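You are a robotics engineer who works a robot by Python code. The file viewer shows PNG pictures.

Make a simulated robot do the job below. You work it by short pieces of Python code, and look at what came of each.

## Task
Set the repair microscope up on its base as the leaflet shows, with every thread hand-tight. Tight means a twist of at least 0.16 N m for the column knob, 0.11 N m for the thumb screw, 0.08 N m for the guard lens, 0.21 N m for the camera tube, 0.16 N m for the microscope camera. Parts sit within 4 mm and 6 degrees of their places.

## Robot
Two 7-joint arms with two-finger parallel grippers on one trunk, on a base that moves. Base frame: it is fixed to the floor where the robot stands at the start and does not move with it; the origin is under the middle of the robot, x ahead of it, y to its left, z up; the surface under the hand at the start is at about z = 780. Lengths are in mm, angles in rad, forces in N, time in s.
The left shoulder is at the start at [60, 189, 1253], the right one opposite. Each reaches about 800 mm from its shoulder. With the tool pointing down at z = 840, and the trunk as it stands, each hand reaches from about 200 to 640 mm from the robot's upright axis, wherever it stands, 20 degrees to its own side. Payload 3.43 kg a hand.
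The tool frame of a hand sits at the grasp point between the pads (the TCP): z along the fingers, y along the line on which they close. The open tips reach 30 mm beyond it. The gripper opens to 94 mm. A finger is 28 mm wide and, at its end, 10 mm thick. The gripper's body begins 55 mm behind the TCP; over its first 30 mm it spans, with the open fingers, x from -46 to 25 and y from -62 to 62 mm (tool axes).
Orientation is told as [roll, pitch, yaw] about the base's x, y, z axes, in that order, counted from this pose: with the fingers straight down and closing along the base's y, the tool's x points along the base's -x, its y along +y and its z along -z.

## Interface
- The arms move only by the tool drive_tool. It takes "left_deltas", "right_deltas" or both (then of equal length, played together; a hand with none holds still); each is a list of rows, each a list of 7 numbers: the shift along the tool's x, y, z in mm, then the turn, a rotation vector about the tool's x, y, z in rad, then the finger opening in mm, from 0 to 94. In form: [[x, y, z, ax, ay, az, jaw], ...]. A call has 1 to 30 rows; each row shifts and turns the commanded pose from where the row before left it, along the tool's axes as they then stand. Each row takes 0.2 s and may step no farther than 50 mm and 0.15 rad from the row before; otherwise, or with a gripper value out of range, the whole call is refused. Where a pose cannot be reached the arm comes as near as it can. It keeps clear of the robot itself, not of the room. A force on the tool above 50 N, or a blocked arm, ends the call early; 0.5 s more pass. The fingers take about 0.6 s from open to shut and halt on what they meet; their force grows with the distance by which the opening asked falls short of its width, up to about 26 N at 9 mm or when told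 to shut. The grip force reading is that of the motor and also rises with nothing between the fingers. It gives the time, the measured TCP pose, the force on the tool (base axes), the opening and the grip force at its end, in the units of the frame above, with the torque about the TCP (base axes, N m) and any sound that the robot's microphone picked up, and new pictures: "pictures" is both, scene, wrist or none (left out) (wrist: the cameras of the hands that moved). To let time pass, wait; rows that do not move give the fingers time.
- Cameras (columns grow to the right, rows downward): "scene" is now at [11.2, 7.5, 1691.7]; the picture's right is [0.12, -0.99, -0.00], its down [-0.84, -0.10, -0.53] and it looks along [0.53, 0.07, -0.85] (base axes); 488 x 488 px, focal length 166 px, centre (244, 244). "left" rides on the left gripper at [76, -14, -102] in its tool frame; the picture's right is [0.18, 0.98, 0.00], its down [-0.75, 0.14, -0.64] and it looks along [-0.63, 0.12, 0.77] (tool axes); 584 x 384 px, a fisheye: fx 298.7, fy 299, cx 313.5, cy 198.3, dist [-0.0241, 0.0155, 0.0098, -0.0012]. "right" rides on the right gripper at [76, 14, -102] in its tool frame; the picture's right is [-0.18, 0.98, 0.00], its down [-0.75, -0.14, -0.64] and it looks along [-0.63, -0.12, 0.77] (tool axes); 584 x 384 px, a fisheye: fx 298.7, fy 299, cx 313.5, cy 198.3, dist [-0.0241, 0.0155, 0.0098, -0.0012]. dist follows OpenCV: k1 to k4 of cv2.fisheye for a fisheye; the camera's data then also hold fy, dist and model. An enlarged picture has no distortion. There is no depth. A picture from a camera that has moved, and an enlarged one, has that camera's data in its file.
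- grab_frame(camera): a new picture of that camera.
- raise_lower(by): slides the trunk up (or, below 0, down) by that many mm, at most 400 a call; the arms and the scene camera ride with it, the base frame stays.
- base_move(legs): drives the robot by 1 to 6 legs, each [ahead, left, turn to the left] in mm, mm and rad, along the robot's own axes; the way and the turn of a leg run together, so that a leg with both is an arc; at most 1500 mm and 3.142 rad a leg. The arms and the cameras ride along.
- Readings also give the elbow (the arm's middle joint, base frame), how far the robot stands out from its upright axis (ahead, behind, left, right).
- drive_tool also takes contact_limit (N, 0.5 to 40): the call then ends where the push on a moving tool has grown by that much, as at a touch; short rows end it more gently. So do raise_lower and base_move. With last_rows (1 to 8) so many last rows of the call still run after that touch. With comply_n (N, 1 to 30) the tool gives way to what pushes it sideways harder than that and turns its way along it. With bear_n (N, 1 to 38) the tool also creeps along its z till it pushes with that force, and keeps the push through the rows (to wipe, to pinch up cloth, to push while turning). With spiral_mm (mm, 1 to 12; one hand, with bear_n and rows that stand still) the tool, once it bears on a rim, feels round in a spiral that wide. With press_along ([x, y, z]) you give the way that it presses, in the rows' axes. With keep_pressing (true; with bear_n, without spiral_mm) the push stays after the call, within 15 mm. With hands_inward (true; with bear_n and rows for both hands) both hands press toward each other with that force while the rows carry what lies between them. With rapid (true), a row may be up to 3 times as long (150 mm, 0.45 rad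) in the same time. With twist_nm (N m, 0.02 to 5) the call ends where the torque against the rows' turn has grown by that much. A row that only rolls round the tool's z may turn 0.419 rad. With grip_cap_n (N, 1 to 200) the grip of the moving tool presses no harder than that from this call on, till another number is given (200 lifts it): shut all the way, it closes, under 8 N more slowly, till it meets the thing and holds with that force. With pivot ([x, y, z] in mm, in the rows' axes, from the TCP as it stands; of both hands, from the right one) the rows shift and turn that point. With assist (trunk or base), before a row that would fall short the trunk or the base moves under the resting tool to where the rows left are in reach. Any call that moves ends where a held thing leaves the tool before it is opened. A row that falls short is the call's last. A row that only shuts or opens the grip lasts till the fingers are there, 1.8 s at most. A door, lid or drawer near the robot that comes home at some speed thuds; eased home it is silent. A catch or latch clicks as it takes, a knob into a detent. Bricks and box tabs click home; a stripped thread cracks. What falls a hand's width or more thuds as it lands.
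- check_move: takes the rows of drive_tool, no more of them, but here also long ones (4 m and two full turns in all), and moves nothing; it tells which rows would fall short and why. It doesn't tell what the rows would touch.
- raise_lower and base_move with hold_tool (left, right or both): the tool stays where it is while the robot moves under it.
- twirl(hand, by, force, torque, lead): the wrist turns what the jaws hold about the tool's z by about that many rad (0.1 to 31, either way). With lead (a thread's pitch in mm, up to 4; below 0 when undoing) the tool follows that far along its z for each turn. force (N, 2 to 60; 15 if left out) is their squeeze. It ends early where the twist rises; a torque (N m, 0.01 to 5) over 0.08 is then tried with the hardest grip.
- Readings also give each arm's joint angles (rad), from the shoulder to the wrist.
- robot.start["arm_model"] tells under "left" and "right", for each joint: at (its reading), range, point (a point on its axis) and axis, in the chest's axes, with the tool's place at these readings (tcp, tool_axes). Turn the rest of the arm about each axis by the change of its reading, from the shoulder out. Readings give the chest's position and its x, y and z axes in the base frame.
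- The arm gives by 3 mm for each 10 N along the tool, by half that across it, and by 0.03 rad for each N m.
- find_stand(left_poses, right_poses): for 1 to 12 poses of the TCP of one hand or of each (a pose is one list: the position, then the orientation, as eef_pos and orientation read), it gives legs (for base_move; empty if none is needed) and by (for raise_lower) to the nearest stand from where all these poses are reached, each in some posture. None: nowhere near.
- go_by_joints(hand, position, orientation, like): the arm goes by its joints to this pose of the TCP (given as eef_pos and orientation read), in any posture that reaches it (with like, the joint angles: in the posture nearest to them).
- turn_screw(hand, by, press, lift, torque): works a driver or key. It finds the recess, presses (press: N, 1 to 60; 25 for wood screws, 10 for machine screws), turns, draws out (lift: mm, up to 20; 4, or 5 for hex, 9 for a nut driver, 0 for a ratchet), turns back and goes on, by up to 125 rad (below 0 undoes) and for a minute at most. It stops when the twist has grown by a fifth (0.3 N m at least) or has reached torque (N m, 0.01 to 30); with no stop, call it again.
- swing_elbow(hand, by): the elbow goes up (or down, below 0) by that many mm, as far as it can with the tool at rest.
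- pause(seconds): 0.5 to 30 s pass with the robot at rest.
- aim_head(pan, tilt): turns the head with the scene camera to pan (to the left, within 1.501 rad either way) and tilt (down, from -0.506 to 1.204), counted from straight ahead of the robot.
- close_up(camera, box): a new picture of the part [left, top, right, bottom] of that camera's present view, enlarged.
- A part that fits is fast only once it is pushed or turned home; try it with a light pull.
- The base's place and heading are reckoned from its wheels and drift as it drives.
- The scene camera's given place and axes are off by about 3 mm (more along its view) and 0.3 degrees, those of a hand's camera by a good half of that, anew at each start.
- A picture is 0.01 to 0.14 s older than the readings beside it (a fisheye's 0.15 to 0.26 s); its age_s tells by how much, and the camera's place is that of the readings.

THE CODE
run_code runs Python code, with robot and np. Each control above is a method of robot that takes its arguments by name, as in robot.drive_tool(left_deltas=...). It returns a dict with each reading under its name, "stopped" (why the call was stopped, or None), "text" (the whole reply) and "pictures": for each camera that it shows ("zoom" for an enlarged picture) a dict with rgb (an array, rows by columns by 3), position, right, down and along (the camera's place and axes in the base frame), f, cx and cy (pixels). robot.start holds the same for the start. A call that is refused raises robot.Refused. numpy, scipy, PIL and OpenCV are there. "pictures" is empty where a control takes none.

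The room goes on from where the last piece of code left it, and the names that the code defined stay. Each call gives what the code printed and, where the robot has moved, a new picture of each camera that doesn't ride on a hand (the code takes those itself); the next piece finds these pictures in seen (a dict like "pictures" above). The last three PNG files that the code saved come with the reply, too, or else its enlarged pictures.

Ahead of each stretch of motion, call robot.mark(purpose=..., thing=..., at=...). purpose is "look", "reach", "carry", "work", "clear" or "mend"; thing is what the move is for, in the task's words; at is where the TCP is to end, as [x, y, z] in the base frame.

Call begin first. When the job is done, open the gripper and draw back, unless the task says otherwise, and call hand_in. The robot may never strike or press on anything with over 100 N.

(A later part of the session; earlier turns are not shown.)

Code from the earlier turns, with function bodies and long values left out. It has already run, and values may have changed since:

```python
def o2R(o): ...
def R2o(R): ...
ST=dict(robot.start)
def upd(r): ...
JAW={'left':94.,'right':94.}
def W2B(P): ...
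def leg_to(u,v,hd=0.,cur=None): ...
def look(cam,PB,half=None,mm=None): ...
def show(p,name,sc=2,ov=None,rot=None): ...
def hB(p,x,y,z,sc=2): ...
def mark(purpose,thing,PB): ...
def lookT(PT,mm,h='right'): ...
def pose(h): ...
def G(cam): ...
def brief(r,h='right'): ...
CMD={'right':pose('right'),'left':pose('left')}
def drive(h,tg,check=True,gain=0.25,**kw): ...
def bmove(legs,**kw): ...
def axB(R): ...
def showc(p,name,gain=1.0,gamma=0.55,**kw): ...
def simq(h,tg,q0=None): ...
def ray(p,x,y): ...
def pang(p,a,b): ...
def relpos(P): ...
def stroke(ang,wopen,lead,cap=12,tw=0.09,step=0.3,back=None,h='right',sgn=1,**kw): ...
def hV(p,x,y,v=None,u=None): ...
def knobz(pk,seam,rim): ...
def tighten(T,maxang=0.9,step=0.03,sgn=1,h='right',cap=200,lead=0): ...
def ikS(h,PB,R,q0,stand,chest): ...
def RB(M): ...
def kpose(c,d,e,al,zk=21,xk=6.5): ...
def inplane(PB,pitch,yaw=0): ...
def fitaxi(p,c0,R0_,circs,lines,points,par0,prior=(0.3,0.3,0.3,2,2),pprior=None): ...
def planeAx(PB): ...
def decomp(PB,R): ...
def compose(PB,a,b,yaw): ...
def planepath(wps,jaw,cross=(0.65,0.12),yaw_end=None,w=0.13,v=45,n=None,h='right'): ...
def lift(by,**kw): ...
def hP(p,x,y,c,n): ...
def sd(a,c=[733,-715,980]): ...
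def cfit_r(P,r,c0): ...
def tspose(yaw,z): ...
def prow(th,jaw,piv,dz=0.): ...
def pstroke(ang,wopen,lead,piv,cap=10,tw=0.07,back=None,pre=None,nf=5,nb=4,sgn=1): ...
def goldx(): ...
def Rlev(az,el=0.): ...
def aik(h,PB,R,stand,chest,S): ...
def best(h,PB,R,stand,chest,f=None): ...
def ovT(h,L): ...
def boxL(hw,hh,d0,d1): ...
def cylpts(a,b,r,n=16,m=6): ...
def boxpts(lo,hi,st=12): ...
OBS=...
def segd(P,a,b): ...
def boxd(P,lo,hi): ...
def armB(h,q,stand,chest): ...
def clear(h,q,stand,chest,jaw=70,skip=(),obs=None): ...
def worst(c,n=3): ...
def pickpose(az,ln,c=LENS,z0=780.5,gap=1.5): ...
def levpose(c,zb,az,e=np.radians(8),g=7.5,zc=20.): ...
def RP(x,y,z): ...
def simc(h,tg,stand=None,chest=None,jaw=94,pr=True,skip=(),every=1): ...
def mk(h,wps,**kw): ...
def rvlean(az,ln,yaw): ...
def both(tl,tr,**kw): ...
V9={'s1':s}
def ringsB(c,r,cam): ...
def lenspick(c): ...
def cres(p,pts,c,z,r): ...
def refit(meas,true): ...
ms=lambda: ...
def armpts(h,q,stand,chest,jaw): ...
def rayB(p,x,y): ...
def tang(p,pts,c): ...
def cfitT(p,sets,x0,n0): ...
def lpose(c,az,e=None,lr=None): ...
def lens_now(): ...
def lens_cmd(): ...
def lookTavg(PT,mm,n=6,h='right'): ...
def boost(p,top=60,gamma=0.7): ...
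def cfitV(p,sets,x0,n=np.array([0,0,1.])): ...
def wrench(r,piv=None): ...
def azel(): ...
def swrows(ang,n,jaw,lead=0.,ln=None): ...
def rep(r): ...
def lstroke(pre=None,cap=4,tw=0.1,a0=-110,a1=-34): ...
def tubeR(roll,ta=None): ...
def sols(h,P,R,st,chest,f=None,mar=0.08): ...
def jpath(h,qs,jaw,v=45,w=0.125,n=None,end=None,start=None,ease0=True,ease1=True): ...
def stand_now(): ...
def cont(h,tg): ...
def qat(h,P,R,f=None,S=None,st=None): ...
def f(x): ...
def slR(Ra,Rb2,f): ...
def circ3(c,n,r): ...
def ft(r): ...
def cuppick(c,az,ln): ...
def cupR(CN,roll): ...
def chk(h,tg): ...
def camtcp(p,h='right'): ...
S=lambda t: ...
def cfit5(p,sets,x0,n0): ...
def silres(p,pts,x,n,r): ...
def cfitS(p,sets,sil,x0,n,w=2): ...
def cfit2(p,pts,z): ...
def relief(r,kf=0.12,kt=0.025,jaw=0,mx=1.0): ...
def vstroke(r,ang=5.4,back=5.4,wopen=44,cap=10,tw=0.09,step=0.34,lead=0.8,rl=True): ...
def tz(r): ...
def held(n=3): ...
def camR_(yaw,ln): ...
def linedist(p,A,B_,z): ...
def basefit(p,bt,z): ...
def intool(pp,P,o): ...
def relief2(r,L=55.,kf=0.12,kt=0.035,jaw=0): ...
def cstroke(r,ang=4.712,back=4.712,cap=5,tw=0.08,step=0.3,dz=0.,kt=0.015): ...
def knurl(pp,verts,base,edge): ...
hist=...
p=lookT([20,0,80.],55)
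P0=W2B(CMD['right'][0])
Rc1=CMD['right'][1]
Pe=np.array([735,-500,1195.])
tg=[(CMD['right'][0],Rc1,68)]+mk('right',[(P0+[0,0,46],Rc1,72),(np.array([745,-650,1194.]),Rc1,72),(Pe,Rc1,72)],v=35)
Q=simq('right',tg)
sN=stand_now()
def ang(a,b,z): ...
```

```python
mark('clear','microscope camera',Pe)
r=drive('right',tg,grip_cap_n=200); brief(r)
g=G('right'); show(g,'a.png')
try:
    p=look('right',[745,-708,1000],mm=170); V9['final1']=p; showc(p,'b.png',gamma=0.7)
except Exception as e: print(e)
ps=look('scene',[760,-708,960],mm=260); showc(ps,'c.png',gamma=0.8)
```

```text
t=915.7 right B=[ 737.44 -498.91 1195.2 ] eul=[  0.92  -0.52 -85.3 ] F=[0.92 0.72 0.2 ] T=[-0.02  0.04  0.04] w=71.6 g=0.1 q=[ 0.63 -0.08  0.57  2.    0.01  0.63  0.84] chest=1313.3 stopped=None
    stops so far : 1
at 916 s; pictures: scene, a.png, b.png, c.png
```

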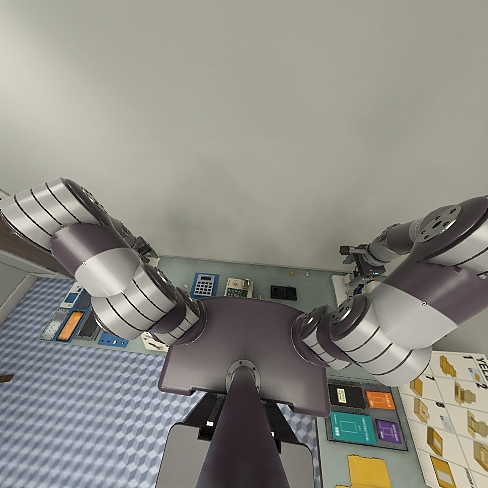

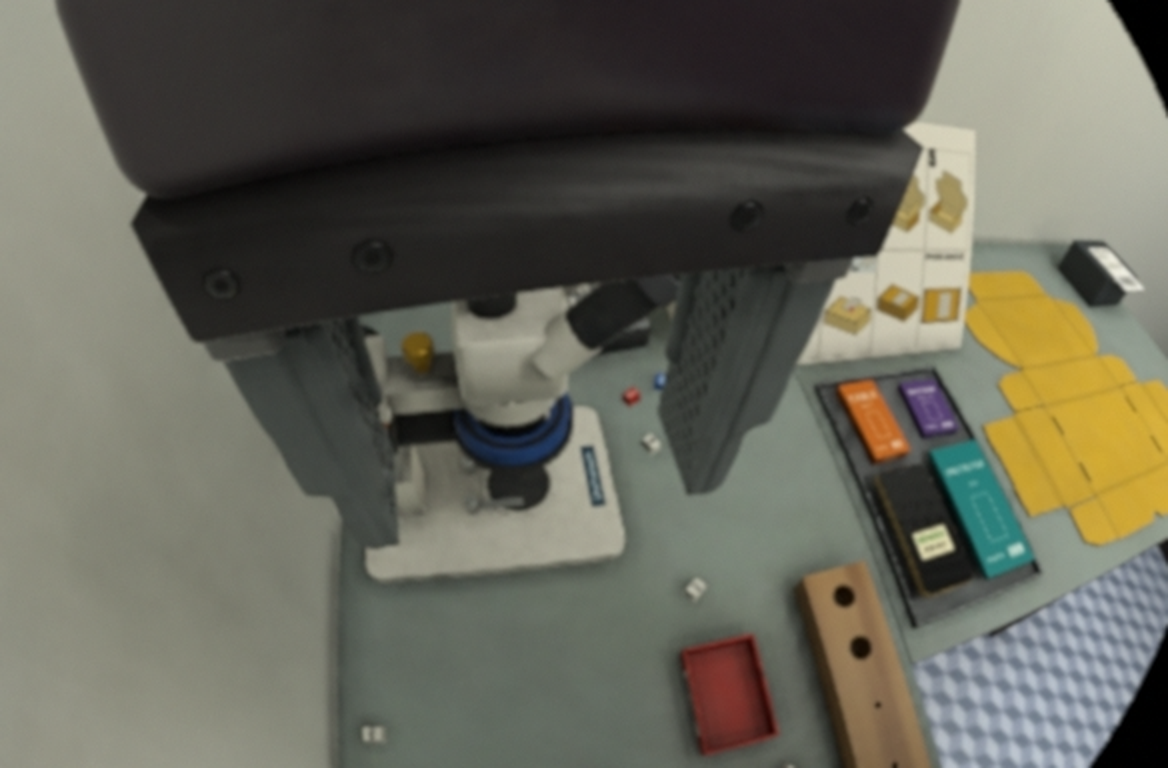

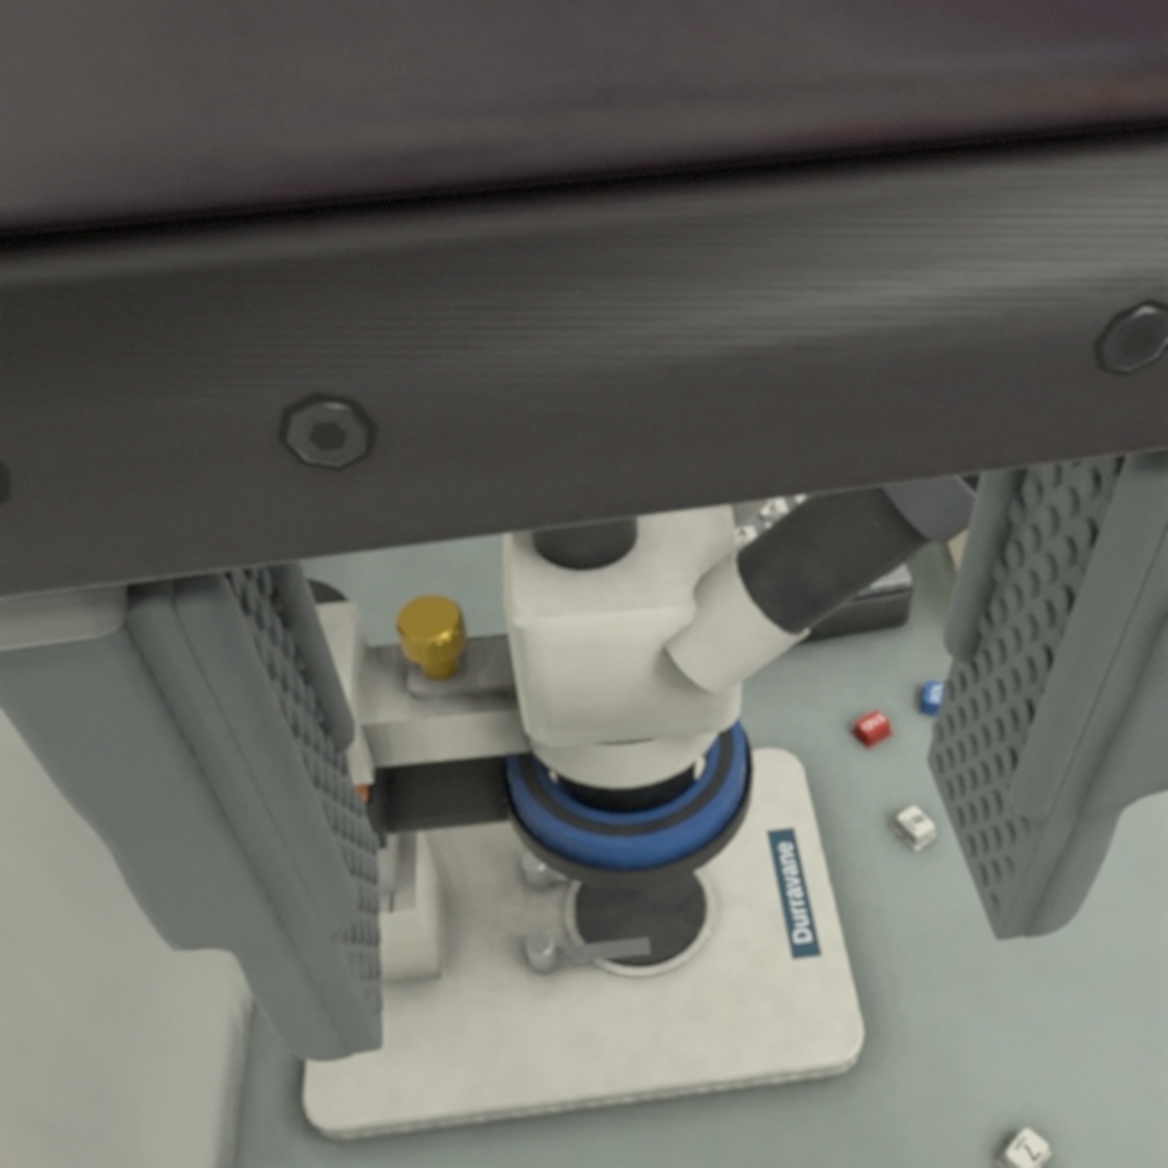

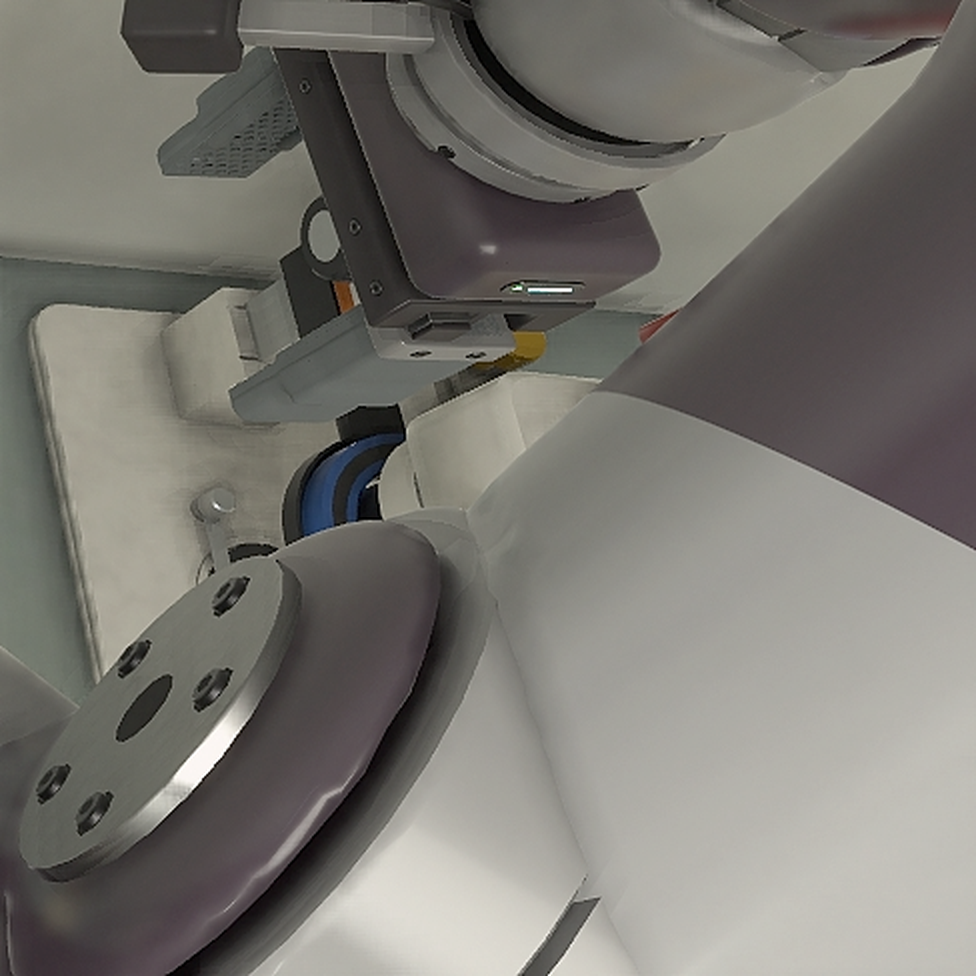

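```python
mark('clear','repair microscope',[420,-499,1195])
r=bmove([leg_to(140,-140)])
ps=look('scene',[760,-708,970],mm=230); V9['final2']=ps; showc(ps,'a.png',gamma=0.8)
ps2=look('scene',[725,-708,1065],mm=115); showc(ps2,'b.png',gamma=0.75)
pl=look('scene',[470,130,920],mm=260); showc(pl,'c.png',gamma=0.9)
```

```text
t 918.0 stopped None robot at [ 135.69 -136.39] heading 0.24
at 918 s; pictures: scene, a.png, b.png, c.png
```

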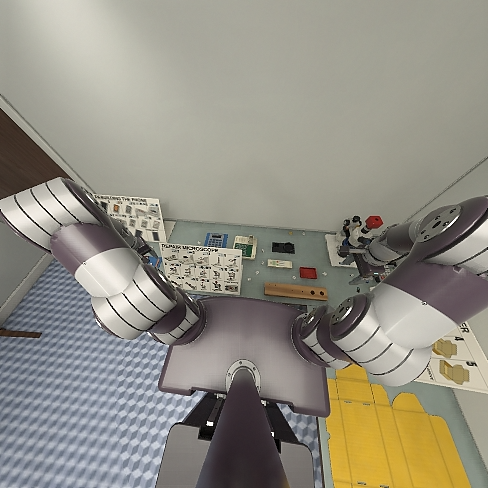

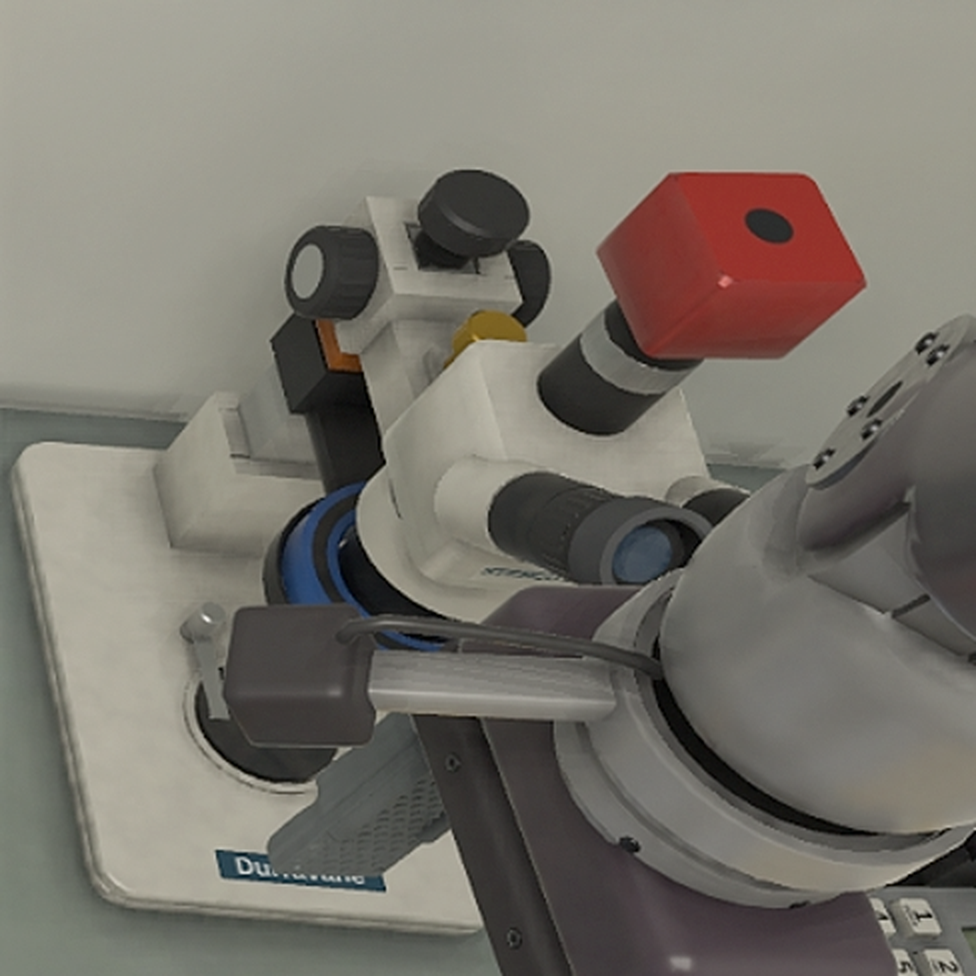

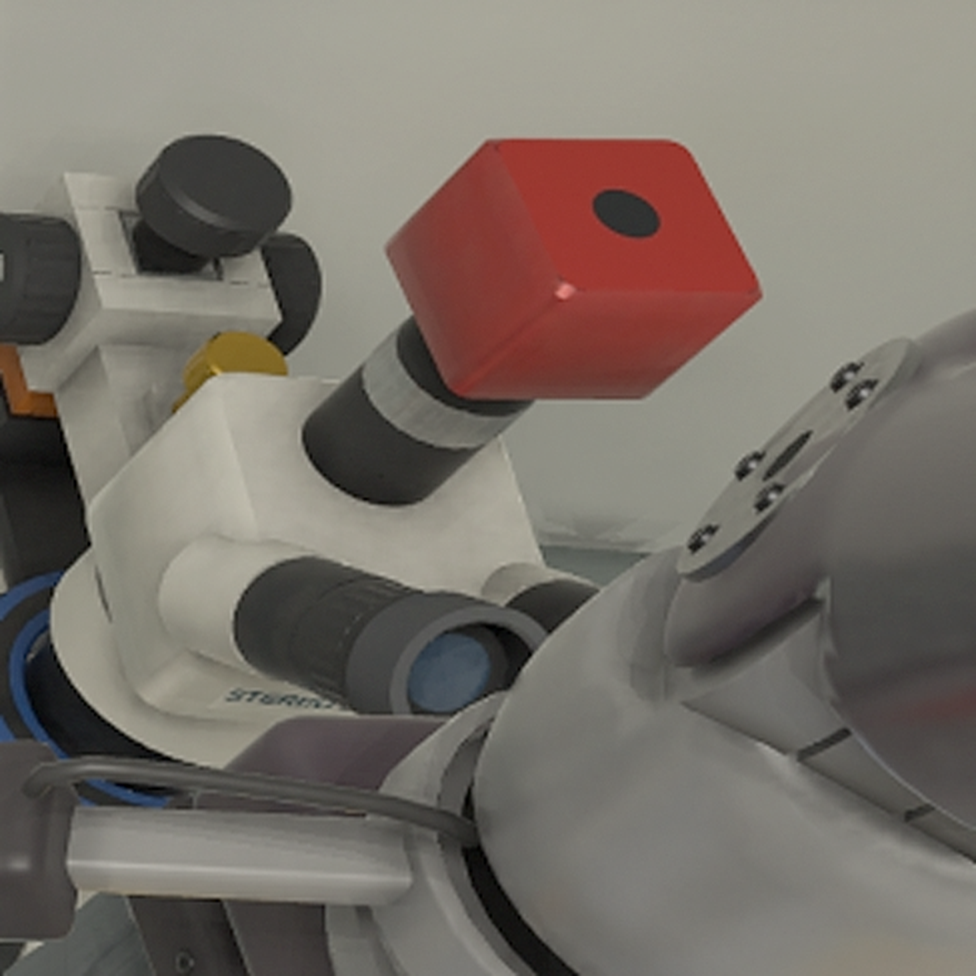

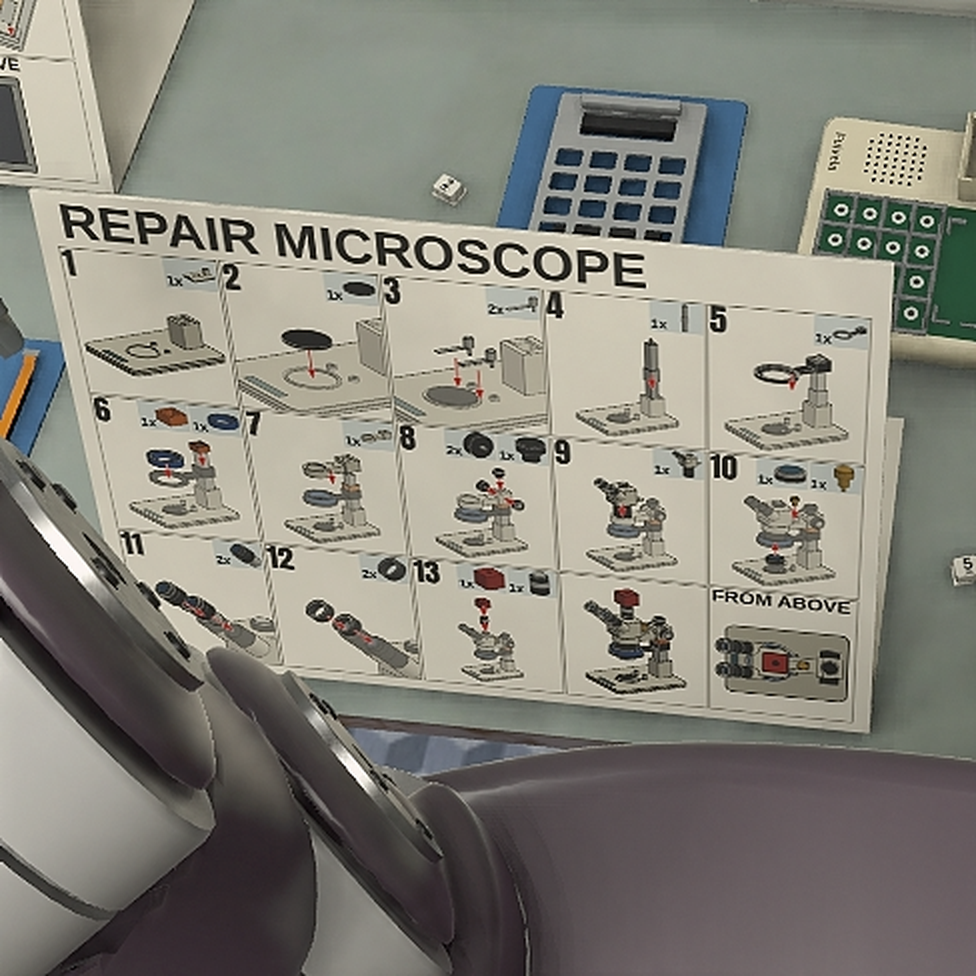

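```python
a=look('scene',[428,5,828],mm=105); showc(a,'a.png',gamma=0.9)
b=look('scene',[640,-350,785],mm=330); showc(b,'b.png',gamma=0.9)
show(G('right'),'c.png')
print(ST['left_width'],ST['right_width'])
```

```text
65.8 71.6
at 918 s; pictures: a.png, b.png, c.png
```

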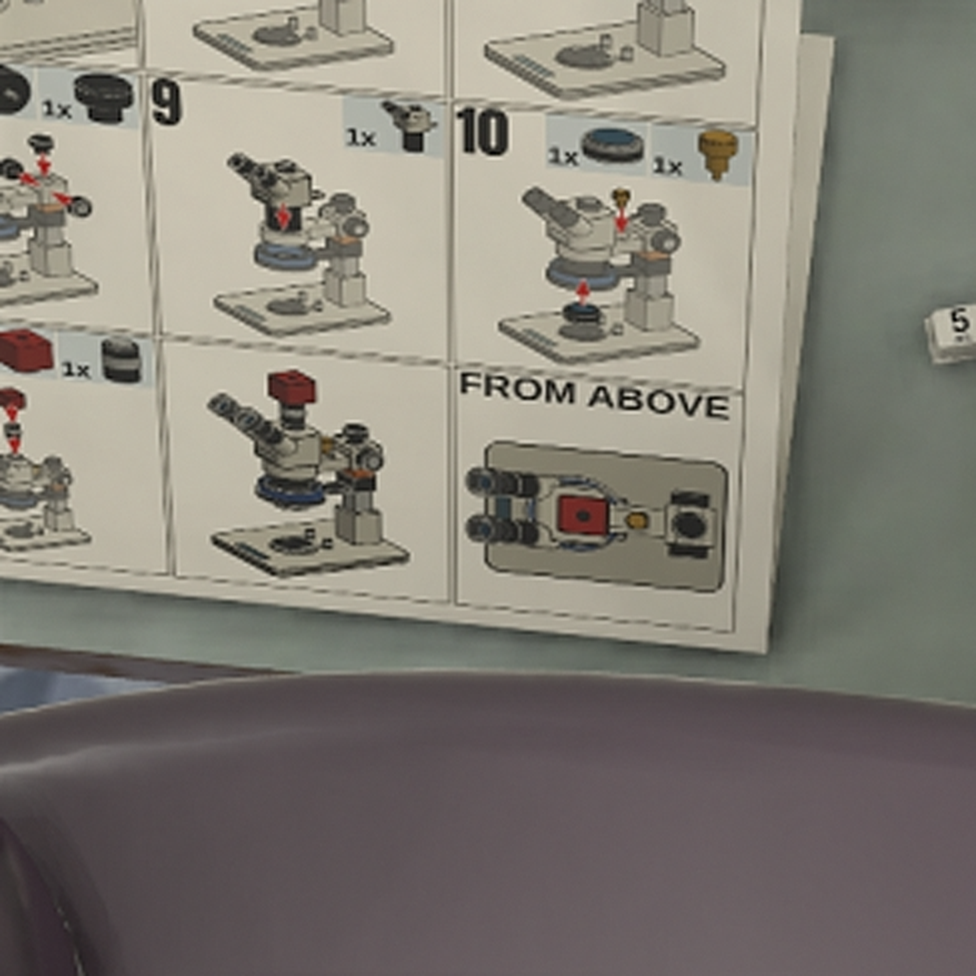

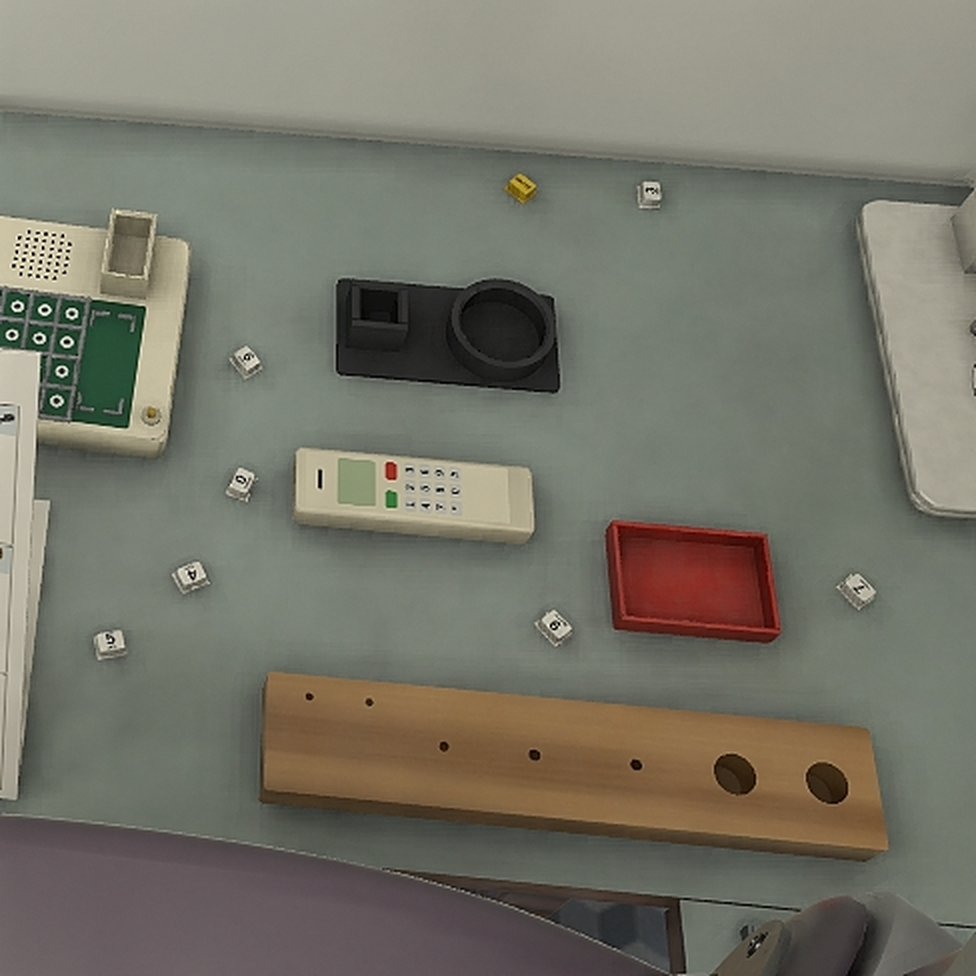

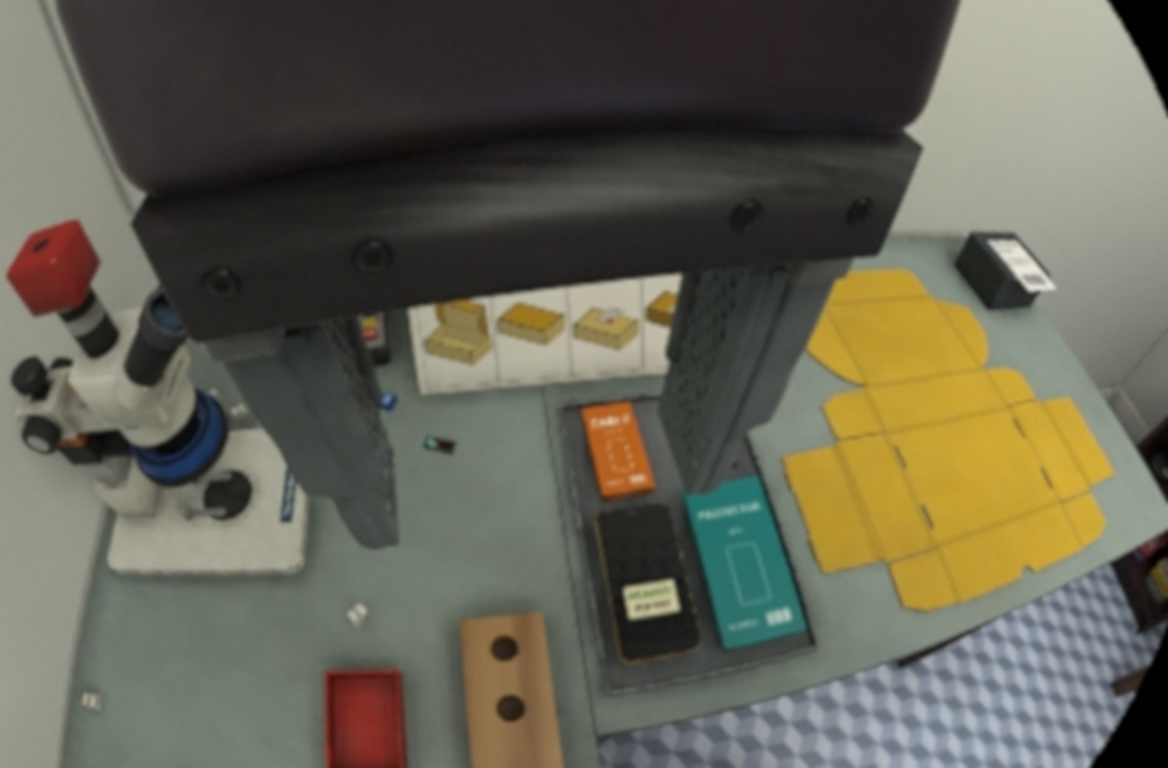

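Request:
hand_in()

```text
Handed in.
```

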